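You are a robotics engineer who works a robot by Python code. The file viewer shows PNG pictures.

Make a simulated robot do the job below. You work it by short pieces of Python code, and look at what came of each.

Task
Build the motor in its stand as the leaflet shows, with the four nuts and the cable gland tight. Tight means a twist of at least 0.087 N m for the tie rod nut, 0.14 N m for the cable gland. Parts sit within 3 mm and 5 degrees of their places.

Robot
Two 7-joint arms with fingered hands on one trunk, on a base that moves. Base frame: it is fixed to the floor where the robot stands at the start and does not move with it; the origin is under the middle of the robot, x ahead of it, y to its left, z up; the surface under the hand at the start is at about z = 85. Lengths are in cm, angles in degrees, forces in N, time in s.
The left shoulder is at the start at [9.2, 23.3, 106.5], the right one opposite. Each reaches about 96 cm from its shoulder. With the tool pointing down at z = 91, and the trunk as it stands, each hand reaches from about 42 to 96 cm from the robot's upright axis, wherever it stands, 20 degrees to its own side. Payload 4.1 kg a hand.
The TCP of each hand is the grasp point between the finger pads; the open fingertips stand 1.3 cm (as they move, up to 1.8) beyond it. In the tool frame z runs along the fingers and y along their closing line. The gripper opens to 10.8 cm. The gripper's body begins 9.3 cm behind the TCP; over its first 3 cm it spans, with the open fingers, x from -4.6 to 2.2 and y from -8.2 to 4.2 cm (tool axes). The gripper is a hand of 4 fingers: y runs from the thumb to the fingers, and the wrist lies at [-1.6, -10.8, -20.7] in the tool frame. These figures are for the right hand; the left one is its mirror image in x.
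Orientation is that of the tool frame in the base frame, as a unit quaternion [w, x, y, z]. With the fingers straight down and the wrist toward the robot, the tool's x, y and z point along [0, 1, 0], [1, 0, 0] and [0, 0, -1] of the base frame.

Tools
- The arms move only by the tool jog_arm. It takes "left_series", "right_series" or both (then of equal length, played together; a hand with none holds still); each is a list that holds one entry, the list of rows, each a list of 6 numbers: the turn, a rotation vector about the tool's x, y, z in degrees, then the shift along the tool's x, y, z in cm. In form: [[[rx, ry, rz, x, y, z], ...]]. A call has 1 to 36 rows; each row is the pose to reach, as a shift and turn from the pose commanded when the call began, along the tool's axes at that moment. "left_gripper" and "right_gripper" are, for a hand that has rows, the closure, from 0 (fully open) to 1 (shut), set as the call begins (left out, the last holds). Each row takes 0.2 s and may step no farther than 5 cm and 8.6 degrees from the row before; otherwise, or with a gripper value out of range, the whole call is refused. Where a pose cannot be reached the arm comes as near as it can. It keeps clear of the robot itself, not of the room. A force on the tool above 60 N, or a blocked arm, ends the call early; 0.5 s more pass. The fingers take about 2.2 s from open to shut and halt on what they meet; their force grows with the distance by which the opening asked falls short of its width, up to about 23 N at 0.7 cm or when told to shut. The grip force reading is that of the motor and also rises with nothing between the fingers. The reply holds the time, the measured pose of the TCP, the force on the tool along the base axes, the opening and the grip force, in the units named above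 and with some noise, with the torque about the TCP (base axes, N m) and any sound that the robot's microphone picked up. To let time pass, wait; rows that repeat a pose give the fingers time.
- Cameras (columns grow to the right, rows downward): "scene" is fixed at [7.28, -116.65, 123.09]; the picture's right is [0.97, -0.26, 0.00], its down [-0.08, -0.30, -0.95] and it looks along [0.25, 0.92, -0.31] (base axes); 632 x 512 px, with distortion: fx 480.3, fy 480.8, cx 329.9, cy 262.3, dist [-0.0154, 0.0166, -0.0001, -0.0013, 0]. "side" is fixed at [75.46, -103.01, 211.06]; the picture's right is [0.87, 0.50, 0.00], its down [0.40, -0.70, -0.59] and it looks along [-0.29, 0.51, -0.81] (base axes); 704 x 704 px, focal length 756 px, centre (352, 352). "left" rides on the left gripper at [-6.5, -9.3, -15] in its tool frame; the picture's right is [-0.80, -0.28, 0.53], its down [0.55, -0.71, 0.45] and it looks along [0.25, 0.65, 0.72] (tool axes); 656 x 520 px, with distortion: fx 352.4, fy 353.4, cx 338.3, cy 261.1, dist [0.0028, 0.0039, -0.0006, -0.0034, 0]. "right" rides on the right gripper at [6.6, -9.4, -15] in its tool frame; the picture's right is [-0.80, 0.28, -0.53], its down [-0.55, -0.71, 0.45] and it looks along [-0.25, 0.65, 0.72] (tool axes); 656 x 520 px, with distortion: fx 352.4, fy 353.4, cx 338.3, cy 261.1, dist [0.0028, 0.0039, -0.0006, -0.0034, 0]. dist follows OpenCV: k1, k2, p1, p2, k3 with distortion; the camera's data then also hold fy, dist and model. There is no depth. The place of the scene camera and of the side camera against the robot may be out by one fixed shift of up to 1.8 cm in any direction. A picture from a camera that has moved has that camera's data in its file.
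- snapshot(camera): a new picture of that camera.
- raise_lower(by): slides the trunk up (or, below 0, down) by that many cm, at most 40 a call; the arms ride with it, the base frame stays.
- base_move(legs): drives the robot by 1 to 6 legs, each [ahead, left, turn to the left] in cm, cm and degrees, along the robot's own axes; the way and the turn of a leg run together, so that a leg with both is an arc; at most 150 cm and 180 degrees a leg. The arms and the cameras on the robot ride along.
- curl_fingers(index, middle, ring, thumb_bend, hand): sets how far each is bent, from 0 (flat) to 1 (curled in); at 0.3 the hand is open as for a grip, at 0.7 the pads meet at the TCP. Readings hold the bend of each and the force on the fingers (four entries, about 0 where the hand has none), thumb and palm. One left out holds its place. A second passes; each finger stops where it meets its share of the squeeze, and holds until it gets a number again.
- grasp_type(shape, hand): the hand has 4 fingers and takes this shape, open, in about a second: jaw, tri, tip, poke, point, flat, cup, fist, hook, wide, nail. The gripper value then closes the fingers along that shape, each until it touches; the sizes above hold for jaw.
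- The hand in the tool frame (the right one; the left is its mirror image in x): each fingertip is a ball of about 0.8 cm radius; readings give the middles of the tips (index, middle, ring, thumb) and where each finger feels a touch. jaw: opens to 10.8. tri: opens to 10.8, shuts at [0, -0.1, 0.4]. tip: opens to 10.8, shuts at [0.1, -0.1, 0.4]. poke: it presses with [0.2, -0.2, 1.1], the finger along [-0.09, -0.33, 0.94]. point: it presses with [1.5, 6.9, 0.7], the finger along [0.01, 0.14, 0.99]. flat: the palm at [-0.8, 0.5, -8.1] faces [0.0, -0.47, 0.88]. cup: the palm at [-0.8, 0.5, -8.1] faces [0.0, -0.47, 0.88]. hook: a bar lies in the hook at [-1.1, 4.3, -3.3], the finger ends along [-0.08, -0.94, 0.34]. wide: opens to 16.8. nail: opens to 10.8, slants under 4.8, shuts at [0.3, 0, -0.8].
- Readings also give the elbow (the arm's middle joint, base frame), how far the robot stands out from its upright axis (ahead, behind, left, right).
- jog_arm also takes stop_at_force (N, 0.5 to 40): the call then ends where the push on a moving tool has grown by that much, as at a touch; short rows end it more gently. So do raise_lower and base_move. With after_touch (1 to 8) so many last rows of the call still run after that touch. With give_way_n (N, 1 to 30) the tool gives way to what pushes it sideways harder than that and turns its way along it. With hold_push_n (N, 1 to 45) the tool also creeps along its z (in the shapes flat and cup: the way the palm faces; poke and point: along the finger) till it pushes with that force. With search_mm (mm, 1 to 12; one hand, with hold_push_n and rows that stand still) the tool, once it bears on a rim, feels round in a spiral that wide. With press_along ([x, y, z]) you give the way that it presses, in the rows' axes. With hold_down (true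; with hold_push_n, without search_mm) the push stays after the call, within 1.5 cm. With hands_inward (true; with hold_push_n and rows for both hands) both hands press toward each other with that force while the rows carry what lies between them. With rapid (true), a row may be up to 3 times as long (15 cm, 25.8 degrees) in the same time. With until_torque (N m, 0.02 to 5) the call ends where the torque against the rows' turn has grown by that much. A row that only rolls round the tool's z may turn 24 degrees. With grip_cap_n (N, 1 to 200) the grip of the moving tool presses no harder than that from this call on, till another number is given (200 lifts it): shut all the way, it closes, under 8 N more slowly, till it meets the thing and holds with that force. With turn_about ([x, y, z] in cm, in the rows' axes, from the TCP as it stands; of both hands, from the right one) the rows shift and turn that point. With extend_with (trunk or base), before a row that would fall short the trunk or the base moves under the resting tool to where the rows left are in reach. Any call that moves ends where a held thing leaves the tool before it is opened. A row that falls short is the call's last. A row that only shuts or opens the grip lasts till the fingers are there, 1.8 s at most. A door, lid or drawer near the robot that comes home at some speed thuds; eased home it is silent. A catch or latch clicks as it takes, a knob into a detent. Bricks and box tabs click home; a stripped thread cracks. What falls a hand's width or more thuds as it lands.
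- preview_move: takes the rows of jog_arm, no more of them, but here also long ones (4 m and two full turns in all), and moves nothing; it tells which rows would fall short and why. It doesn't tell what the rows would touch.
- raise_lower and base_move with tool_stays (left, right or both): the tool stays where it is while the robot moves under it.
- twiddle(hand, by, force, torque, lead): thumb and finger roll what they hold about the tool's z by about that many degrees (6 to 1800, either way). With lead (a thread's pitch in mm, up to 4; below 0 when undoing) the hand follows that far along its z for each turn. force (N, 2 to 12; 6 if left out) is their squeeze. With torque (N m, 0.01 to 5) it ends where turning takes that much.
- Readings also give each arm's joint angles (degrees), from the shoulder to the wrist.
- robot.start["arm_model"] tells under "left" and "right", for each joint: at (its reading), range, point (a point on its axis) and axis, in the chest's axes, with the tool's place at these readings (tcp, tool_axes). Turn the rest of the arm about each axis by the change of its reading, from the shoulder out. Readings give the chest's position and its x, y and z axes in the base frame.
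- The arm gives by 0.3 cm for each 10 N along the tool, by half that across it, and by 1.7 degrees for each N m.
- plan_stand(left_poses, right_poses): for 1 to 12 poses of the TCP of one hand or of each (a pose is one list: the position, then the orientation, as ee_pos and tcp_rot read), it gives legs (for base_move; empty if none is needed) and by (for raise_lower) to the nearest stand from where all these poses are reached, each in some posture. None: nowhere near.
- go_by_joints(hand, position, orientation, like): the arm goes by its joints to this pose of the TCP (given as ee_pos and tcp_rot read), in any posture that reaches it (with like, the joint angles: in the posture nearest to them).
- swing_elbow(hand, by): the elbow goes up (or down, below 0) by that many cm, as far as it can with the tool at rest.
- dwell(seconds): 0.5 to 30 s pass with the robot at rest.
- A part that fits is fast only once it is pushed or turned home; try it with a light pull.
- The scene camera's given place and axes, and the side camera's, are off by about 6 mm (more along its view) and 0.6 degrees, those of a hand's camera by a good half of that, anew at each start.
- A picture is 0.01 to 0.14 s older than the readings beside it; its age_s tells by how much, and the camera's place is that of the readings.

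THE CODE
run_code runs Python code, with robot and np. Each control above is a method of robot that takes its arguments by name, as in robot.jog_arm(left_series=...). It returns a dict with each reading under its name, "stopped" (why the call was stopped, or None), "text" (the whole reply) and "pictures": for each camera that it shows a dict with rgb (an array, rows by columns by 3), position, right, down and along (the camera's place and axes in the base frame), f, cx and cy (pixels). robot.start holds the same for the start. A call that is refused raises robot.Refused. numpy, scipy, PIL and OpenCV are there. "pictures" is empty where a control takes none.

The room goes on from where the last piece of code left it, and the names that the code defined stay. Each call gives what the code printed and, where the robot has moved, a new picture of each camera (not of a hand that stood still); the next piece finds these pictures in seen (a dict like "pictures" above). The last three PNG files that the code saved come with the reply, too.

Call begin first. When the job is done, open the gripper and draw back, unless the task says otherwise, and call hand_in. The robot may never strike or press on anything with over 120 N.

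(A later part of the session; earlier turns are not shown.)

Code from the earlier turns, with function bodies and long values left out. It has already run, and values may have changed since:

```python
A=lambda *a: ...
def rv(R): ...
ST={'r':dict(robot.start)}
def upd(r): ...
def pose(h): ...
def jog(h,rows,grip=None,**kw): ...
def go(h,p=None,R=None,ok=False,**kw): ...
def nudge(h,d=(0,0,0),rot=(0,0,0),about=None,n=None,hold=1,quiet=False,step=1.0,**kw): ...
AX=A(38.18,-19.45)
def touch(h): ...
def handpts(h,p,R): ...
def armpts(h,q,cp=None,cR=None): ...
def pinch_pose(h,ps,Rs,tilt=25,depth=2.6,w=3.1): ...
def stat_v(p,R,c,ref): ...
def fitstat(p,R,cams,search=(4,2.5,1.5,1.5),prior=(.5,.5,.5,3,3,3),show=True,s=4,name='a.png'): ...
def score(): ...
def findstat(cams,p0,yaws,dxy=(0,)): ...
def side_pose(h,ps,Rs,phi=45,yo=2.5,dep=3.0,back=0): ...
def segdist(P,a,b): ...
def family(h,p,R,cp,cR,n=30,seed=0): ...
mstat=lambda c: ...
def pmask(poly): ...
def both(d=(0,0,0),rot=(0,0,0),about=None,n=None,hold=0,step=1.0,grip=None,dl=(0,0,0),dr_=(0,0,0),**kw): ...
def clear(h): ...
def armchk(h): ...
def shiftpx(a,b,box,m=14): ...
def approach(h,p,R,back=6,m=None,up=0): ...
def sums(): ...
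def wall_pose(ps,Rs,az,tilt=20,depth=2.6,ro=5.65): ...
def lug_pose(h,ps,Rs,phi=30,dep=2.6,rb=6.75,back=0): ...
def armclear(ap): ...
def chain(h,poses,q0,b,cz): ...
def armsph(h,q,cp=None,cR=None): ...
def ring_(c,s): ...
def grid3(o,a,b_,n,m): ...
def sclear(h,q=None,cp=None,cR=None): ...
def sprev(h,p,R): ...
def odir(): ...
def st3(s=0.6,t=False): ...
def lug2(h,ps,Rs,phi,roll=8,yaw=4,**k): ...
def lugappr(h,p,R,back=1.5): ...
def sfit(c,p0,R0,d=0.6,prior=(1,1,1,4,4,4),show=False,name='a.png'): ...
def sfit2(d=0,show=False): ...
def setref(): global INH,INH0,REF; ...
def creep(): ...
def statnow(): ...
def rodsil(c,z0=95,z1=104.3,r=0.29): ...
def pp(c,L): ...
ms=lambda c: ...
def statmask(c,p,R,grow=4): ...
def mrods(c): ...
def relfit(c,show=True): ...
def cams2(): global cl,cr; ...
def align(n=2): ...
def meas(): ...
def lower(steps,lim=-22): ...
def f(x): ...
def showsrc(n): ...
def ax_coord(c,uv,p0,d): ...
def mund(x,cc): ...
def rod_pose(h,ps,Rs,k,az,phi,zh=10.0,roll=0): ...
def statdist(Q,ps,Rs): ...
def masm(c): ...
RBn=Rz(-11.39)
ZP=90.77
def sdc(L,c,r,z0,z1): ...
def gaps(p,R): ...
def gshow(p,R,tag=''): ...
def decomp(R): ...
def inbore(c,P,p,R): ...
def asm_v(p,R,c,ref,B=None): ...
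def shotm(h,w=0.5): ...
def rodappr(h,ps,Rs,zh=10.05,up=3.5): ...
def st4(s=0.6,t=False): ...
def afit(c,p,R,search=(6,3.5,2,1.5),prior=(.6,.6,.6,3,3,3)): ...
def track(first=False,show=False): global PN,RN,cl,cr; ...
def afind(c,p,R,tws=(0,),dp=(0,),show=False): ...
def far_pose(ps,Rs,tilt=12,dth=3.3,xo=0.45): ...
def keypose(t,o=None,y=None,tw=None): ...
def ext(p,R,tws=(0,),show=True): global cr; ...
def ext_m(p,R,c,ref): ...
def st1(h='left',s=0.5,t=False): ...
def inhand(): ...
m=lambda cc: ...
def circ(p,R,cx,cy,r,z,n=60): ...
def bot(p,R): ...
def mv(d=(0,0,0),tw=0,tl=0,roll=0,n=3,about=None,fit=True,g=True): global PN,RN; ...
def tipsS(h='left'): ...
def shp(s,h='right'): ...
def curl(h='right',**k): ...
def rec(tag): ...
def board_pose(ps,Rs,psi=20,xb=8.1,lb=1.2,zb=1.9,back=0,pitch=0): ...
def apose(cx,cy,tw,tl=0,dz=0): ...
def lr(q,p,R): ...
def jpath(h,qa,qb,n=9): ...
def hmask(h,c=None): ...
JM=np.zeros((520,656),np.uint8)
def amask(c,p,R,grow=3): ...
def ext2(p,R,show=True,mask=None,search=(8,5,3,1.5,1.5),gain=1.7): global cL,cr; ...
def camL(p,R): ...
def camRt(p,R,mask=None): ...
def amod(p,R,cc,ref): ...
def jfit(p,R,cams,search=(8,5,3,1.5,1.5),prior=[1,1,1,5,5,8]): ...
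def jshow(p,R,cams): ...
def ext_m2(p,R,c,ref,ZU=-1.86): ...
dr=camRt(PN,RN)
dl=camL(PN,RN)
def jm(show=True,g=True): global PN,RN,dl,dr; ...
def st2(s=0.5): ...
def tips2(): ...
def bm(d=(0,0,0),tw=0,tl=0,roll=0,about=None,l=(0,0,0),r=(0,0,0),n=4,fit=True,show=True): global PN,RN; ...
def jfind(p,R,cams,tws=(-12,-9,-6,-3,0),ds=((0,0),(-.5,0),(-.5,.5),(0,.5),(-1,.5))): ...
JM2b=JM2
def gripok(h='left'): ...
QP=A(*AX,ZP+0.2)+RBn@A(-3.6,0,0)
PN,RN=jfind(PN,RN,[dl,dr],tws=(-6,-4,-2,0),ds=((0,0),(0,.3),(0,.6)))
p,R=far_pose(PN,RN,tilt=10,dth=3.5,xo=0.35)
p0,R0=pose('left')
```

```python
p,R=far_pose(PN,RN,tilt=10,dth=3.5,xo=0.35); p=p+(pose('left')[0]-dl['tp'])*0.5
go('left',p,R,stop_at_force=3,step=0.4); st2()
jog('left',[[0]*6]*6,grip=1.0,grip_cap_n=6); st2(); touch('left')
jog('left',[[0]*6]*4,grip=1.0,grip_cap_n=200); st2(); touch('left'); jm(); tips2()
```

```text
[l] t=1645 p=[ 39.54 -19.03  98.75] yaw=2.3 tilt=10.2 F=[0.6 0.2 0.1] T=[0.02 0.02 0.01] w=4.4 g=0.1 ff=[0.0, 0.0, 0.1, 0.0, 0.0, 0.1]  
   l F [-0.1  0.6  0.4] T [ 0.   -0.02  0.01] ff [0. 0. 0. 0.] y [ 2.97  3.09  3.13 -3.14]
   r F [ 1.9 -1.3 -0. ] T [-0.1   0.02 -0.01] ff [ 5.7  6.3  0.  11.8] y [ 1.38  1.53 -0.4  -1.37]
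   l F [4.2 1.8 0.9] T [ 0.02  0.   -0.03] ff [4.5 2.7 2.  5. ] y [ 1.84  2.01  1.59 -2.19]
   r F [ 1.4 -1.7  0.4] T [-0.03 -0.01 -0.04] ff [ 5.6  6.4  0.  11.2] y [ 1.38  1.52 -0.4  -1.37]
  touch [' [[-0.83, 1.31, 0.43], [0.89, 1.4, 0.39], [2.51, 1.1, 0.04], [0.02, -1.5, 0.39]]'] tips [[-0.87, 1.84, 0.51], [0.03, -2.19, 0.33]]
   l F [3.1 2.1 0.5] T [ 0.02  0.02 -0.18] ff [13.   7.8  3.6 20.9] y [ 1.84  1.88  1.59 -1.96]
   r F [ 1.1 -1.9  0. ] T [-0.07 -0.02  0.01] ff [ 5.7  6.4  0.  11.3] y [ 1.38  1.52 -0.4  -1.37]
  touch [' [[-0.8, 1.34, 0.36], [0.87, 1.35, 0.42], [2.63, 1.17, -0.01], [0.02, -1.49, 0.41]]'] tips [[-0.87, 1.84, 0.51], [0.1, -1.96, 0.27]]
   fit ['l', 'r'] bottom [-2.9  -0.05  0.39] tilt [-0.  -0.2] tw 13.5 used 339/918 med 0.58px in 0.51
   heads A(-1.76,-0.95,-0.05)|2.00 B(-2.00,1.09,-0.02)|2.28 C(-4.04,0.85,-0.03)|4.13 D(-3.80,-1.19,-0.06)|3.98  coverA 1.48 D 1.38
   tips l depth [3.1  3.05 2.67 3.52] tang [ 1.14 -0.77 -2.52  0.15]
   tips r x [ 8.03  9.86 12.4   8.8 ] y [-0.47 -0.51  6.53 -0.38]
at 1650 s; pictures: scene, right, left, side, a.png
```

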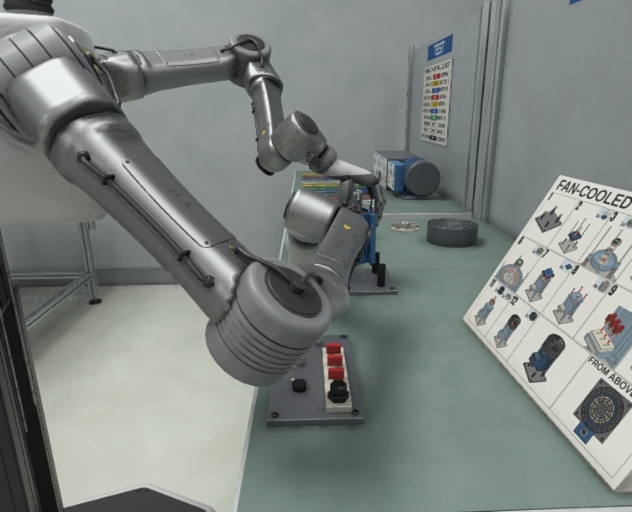

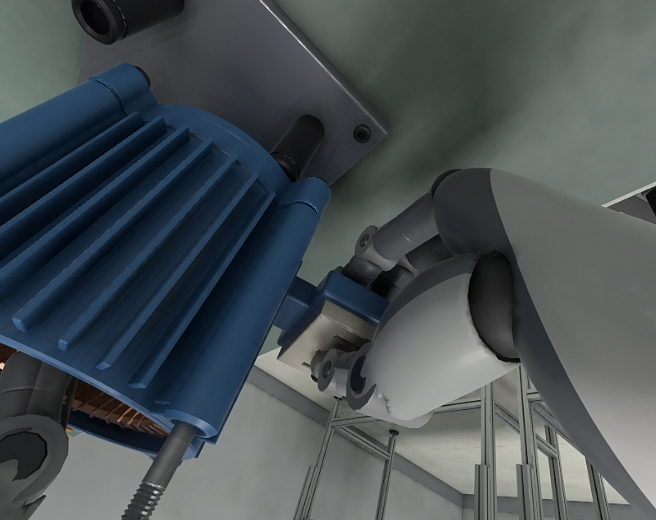

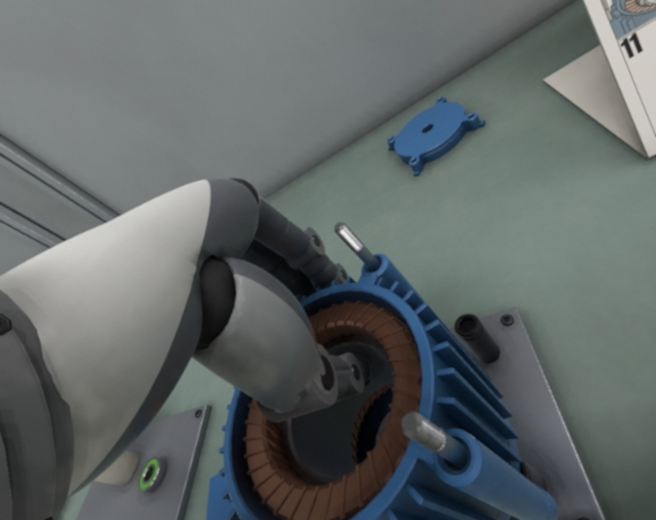

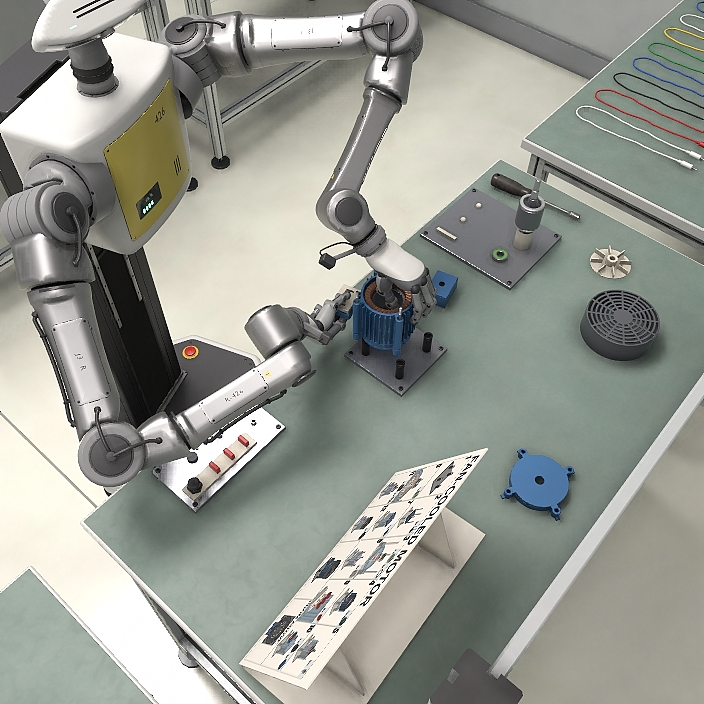

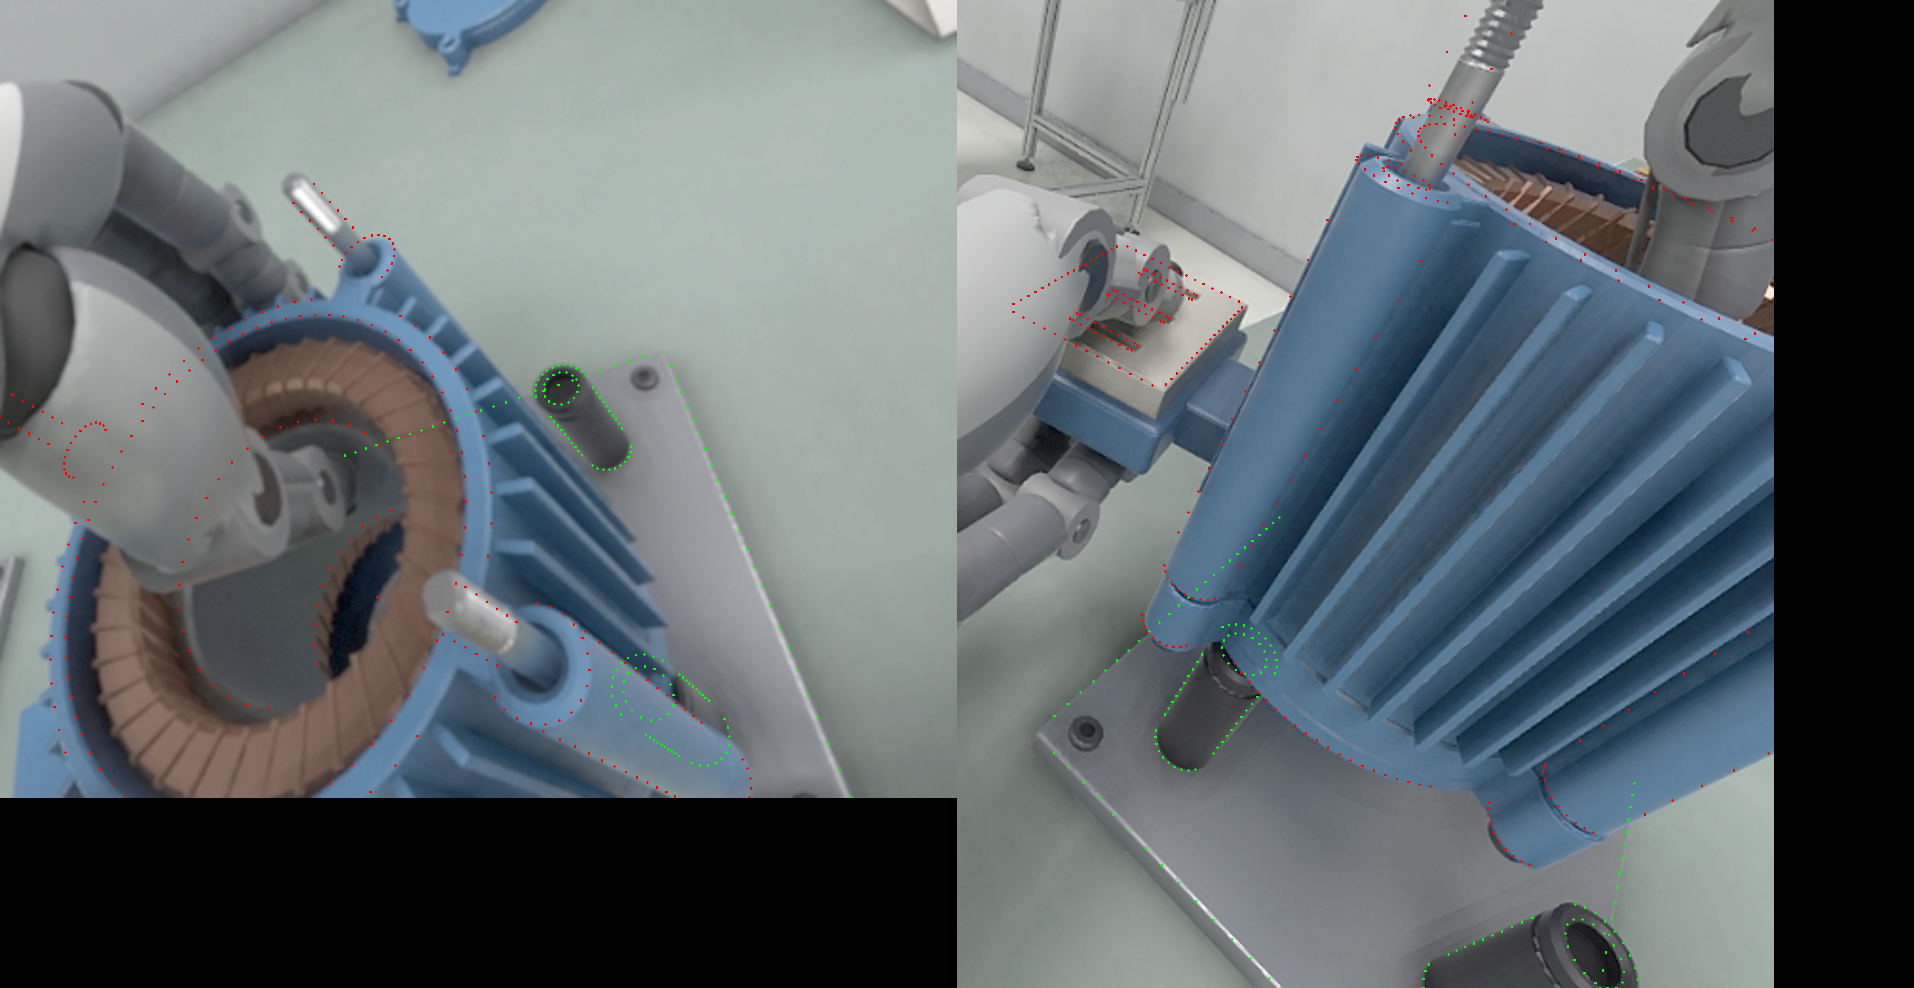

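```python
jog('right',[[0]*6]*4,grip=0.6); st2(); assert gripok('left')
JM2=JM; jm(show=False,g=False); JM2=JM2b; tips2()
p,R=board_pose(PN,RN,12,lb=2.15,xb=8.85,zb=1.85); p=p+(pose('right')[0]-dr['tp']); go('right',p,R,stop_at_force=2.5,step=0.7); st2()
JM2=JM; jm(); JM2=JM2b; S=(A(ST['r']['right_fingertips'])@dr['tR'].T+dr['tp']-PN)@RN; print(S.round(2))
```

```text
l F [0.9 2.3 1.2] T [-0.01  0.07 -0.01] ff [12.5  6.3  2.4 19.8] y [ 1.48  1.67  1.28 -1.65]
   r F [ 0.2 -0.2  0. ] T [-0.05 -0.01 -0.03] ff [0.1 0.  0.  0. ] y [ 2.84  2.89 -0.78 -3.06]
   fit ['l', 'r'] bottom [-3.   -0.04  0.38] tilt [-0.1  0.2] tw 13.3 used 374/918 med 0.48px in 0.58
   tips l depth [2.94 2.97 2.5  3.27] tang [ 0.94 -0.84 -2.58  0.14]
   tips r x [ 7.94  9.75 12.25  9.  ] y [-0.37 -0.6   5.43 -0.39]
[r] t=1655 p=[ 26.19 -17.41  94.63] yaw=175.1 tilt=90.0 F=[ 0.  -0.6  0. ] T=[-0.04 -0.01  0.  ] w=4.38 g=0.1 ff=[0.1, 0.0, 0.0, 0.0, 0.1, 0.0]  
   l F [2.1 1.5 5.5] T [ 0.02  0.12 -0.08] ff [14.5  7.8  2.6 23.6] y [ 1.65  1.72  1.43 -1.59]
   r F [0.1 0.1 0. ] T [-0.03 -0.04  0.01] ff [0.1 0.1 0.  0. ] y [ 2.84  2.89 -0.78 -3.06]
   fit ['l', 'r'] bottom [-2.96 -0.17  0.36] tilt [-0.6  1.3] tw 12.2 used 333/895 med 0.63px in 0.48
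   heads A(-1.94,-1.00,0.06)|2.18 B(-2.14,0.85,-0.15)|2.30 C(-3.99,0.65,-0.19)|4.04 D(-3.79,-1.20,0.02)|3.98  coverA 1.60 D 1.28
[[ 7.94 -1.88 -1.17]
 [ 9.72 -2.24 -1.25]
 [12.74  3.64  2.33]
 [ 9.15 -1.9   4.71]]
at 1656 s; pictures: scene, right, left, side, a.png
```

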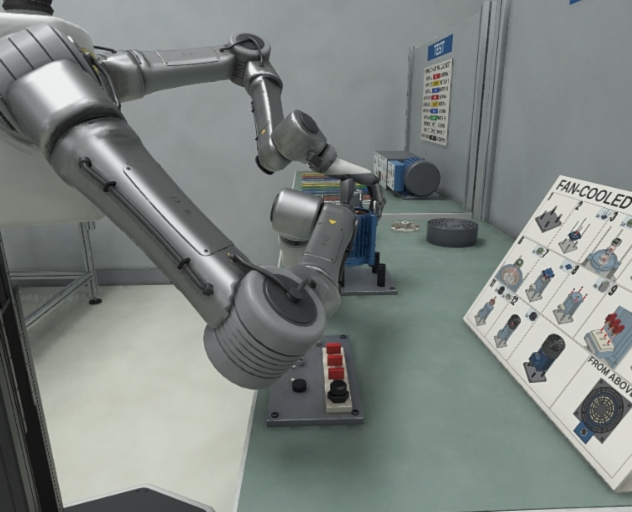

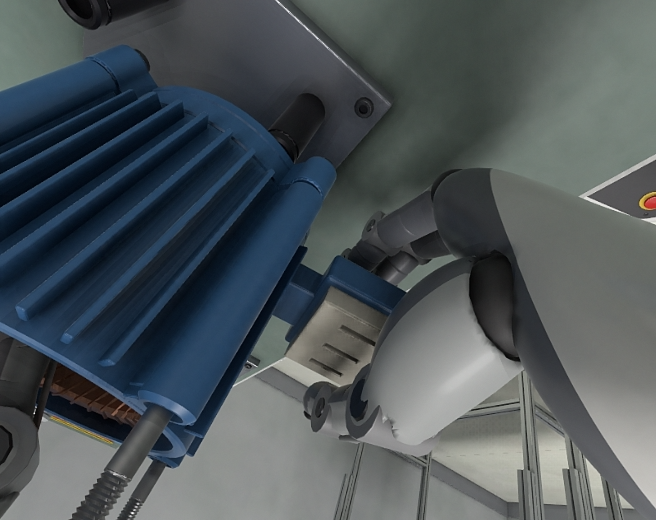

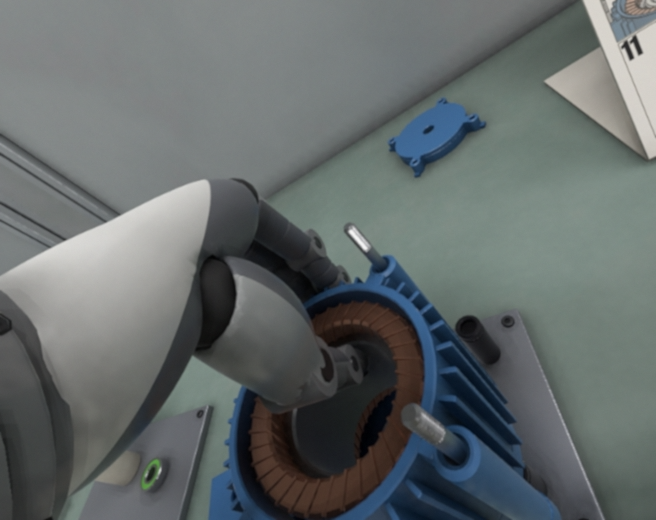

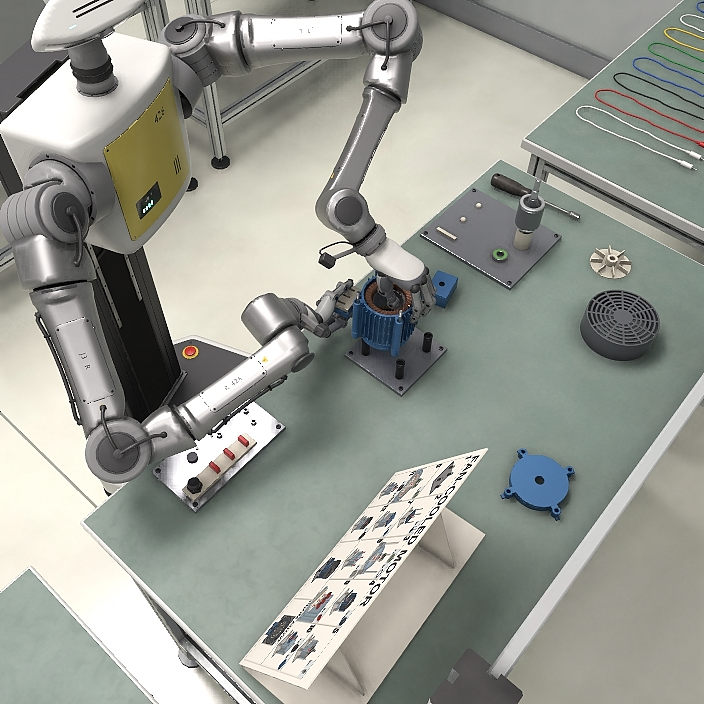

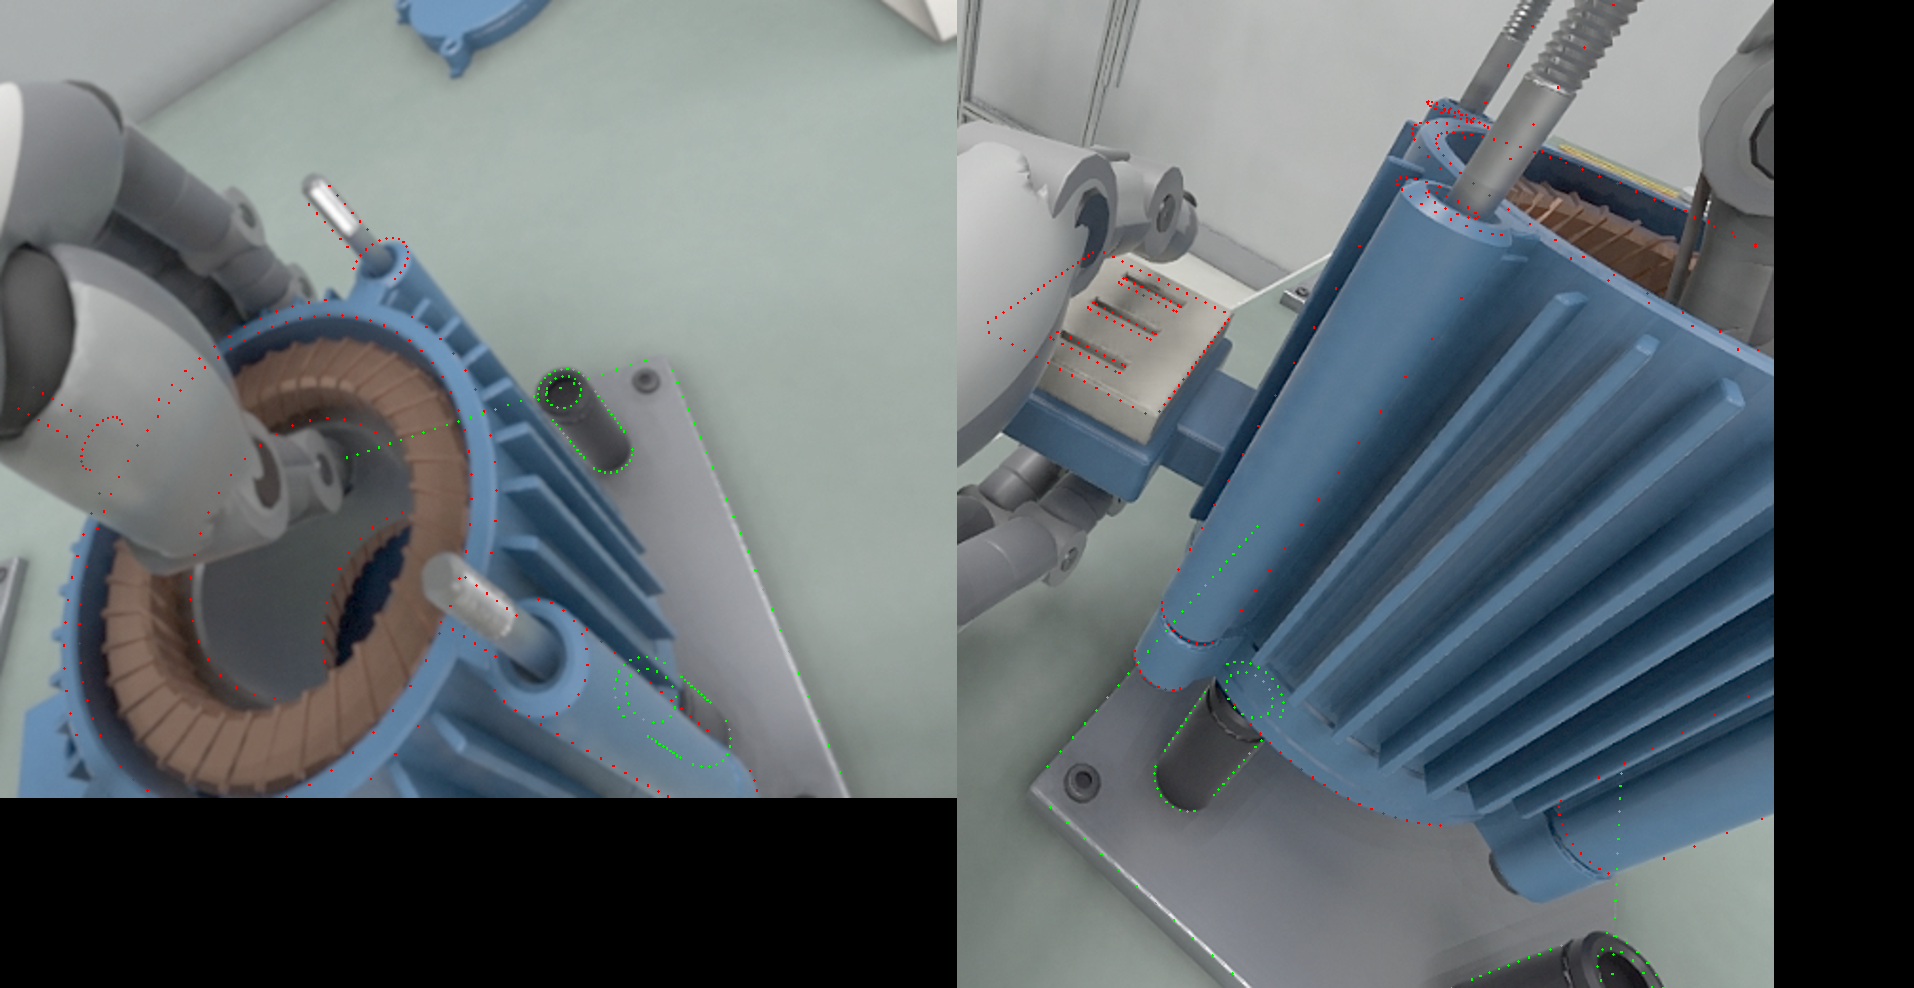

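```python
nudge('right',-RN[:,1]*0.25+A(0,0,0.05),n=1,quiet=True)
jog('right',[[0]*6]*6,grip=1.0,grip_cap_n=6); st2()
jog('right',[[0]*6]*4,grip=1.0,grip_cap_n=16); st2(); st2(2); touch('right'); jm(); tips2()
```

```text
l F [1.9 1.3 5.2] T [ 0.01  0.14 -0.22] ff [14.1  8.1  3.4 23.8] y [ 1.51  1.75  1.37 -1.48]
   r F [-0.3 -0.  -0. ] T [0.01 0.   0.04] ff [3.9 3.1 0.  6.3] y [ 1.49  1.45 -0.47 -2.06]
   l F [2.4 0.7 4.9] T [-0.03  0.13 -0.2 ] ff [13.9  8.1  3.6 23.8] y [ 1.51  1.75  1.37 -1.48]
   r F [-0.3  0.4 -0.1] T [-0.01  0.01 -0.01] ff [ 8.6  7.8  0.  15.9] y [ 1.51  1.3  -0.47 -1.87]
   l F [2.1 1.3 5. ] T [-0.01  0.12 -0.09] ff [13.8  7.7  3.4 24. ] y [ 1.65  1.75  1.37 -1.48]
   r F [0.  0.7 0.1] T [-0.03  0.04 -0.03] ff [ 8.   8.2  0.  15.7] y [ 1.55  1.3  -0.47 -1.87]
  touch [' [[1.02, 1.07, 0.47], [-0.9, 0.93, 0.37], -, [-0.06, -1.42, 0.3]]'] tips [[0.97, 1.55, 0.51], [-0.13, -1.87, 0.3]]
   fit ['l', 'r'] bottom [-2.99 -0.18  0.42] tilt [-0.4  1.9] tw 12.1 used 326/894 med 0.63px in 0.47
   heads A(-1.99,-1.00,0.14)|2.23 B(-2.19,0.83,-0.16)|2.34 C(-4.02,0.64,-0.15)|4.07 D(-3.82,-1.19,0.14)|4.00  coverA 1.62 D 1.28
   tips l depth [2.66 2.57 2.34 3.2 ] tang [ 0.98 -1.05 -2.78  0.05]
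   tips r x [ 7.91  9.82 12.88  9.13] y [-2.26 -2.52  4.52 -2.26]
at 1664 s; pictures: scene, right, side, a.png
```

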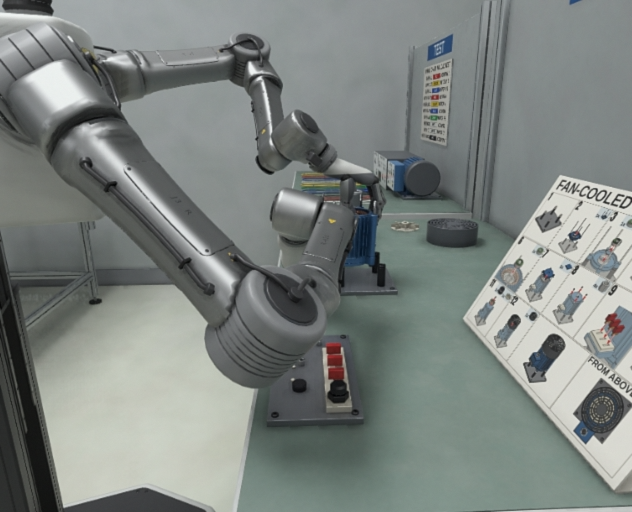

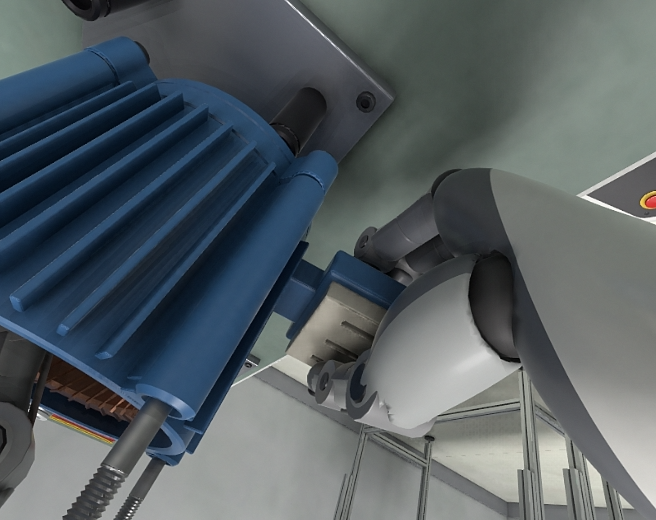

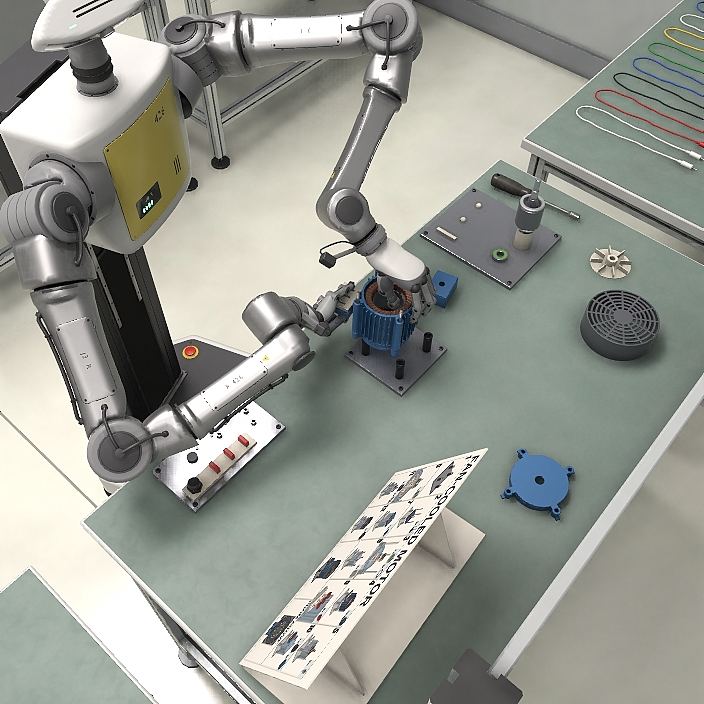

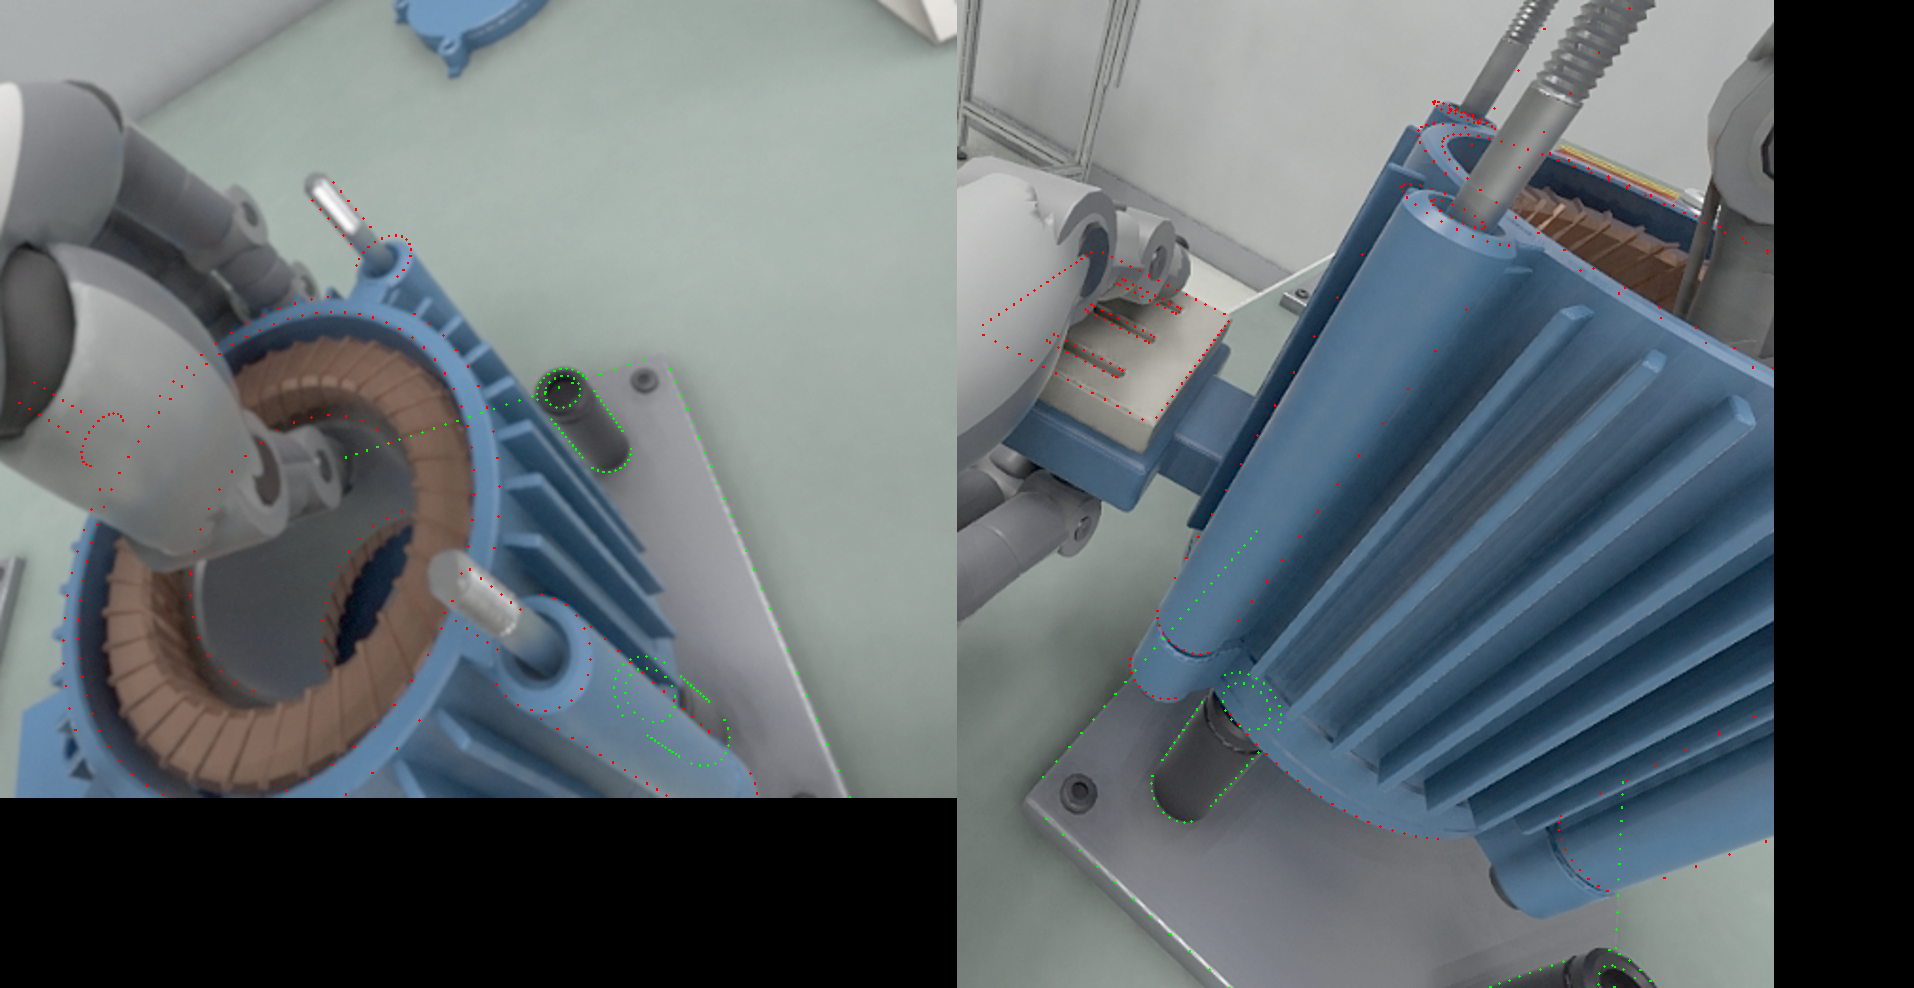

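```python
QP=A(*AX,ZP+0.2)+RBn@A(-3.6,0,0)
bm(tl=-2.6,about=QP,show=False,l=(0,0,0.1))
bm(d=(0.6,-0.15,0),r=(0.1,0,-0.1),n=3)
```

```text
l F [-1.7  1.   6. ] T [ 0.02  0.15 -0.19] ff [13.7  7.6  2.8 25.3] y [ 1.54  1.64  1.37 -1.55]
   r F [ 2.1 -5.6  0.9] T [-0.02  0.11  0.02] ff [ 7.4  7.2  0.  15.4] y [ 1.21  1.23 -0.47 -1.57]
   fit ['l', 'r'] bottom [-3.37 -0.14  0.4 ] tilt [-0.6  0.1] tw 13.4 used 251/894 med 0.51px in 0.55
   heads A(-2.23,-1.04,0.03)|2.46 B(-2.47,0.99,-0.00)|2.66 C(-4.50,0.75,-0.09)|4.56 D(-4.26,-1.28,-0.06)|4.45  coverA 1.69 D 1.42
   tips l depth [2.39 2.38 2.04 2.85] tang [ 1.17 -0.63 -2.45  0.23]
   tips r x [ 7.71  9.41 12.74  8.71] y [-2.02 -2.44  4.55 -2.01]
   l F [-2.3  2.3  3.7] T [ 0.03  0.21 -0.32] ff [13.7  7.4  3.5 27.9] y [ 1.38  1.7   1.44 -1.72]
   r F [-1.4 -5.8  1.7] T [-0.02  0.06  0.03] ff [ 8.   7.1  0.  16.9] y [ 1.    1.15 -0.47 -1.88]
   fit ['l', 'r'] bottom [-2.87 -0.33  0.46] tilt [-0.5  0.8] tw 13.7 used 221/894 med 0.57px in 0.51
   heads A(-1.71,-1.25,0.11)|2.12 B(-1.96,0.83,-0.01)|2.13 C(-4.04,0.58,-0.06)|4.08 D(-3.79,-1.50,0.07)|4.08  coverA 1.73 D 1.10
   tips l depth [2.54 2.45 2.04 3.15] tang [ 0.94 -0.88 -2.54  0.05]
   tips r x [ 7.6   9.29 12.64  8.68] y [-2.2  -2.41  4.36 -2.26]
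at 1668 s; pictures: scene, right, left, side, a.png
```

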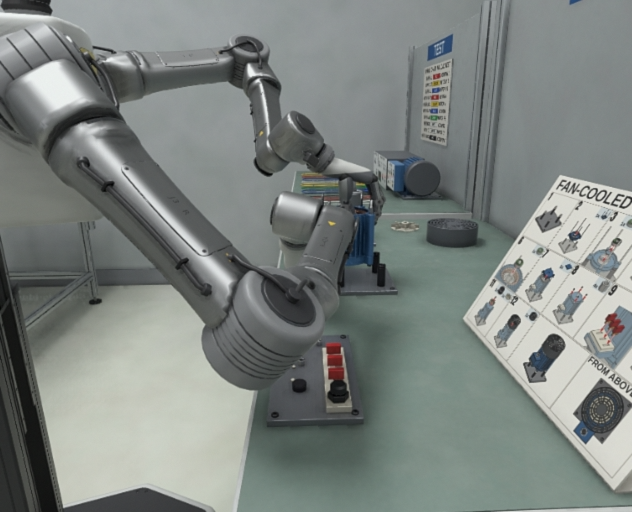

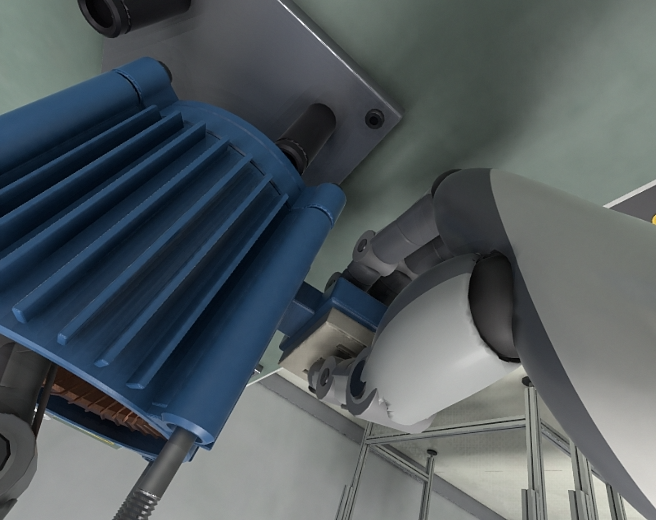

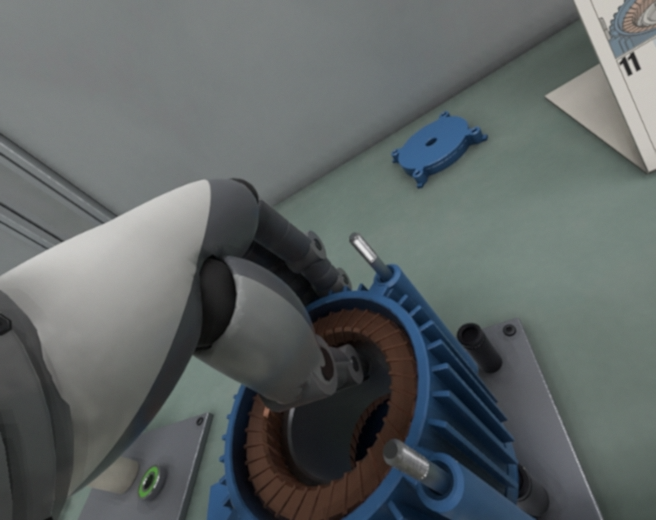

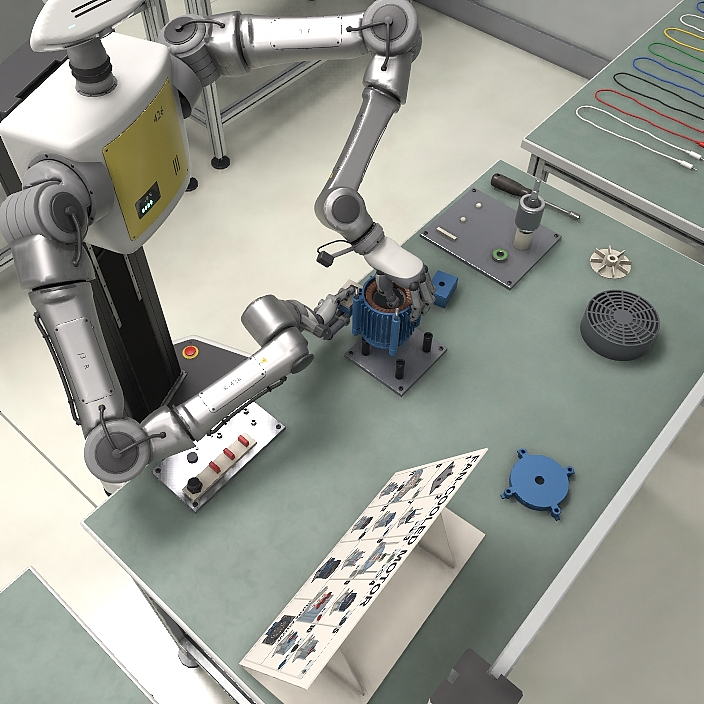

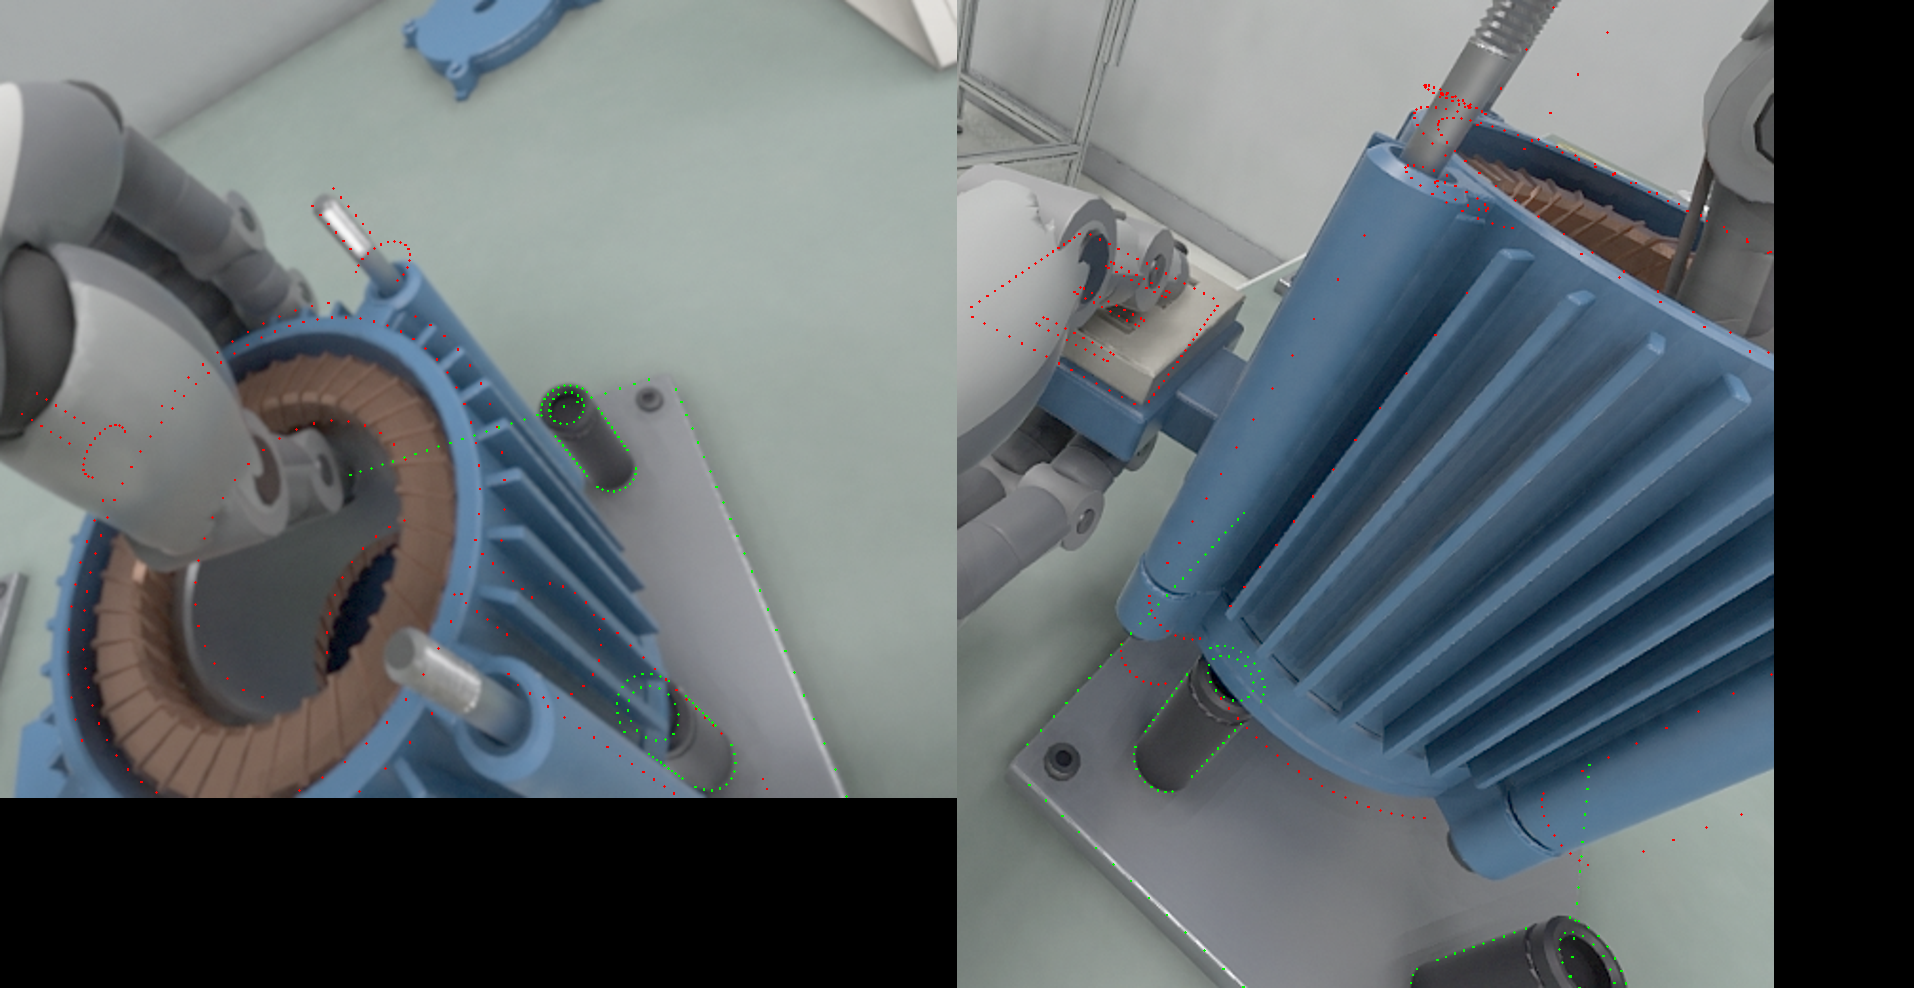

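```python
robot_r=upd(robot.jog_arm(left_series=[[[0]*6]*3],right_series=[[[0]*6]*3],left_gripper=1.0,right_gripper=1.0,grip_cap_n=7)); st2()
dr=camRt(PN,RN,JM2); dl=camL(PN,RN)
PN,RN=jfind(PN,RN,[dl,dr],tws=(-12,-9,-6,-3),ds=((0,0),(0,.5),(-.4,.5),(-.4,1.0),(0,1.0))); jm(); tips2()
```

```text
l F [-1.8  2.1  4.2] T [ 0.04  0.11 -0.09] ff [ 5.5  3.5  1.2 12.5] y [ 1.57  1.7   1.6  -1.78]
   r F [-0.6 -3.9  1.4] T [0.03 0.04 0.03] ff [3.2 3.2 0.  8.1] y [ 1.08  1.11 -0.47 -1.93]
[(173, [-3.1, 0.11, 0.39], np.float64(6.7)), (169, [-3.04, 0.08, 0.4], np.float64(6.0)), (169, [-3.07, 0.11, 0.39], np.float64(6.6)), (147, [-3.03, 0.11, 0.37], np.float64(5.9))]
   fit ['l', 'r'] bottom [-3.12  0.09  0.39] tilt [-0.6  0.9] tw 6.7 used 312/916 med 0.50px in 0.56
   heads A(-2.59,-0.39,0.07)|2.62 B(-2.65,0.63,-0.08)|2.72 C(-3.66,0.57,-0.15)|3.70 D(-3.60,-0.45,-0.00)|3.63  coverA 1.40 D 1.58
   tips l depth [2.29 2.33 1.94 3.13] tang [ 0.82 -1.16 -2.84  0.15]
   tips r x [ 7.54  9.45 11.8   8.76] y [-0.75 -0.9   6.36 -0.77]
at 1669 s; pictures: scene, side, a.png
```

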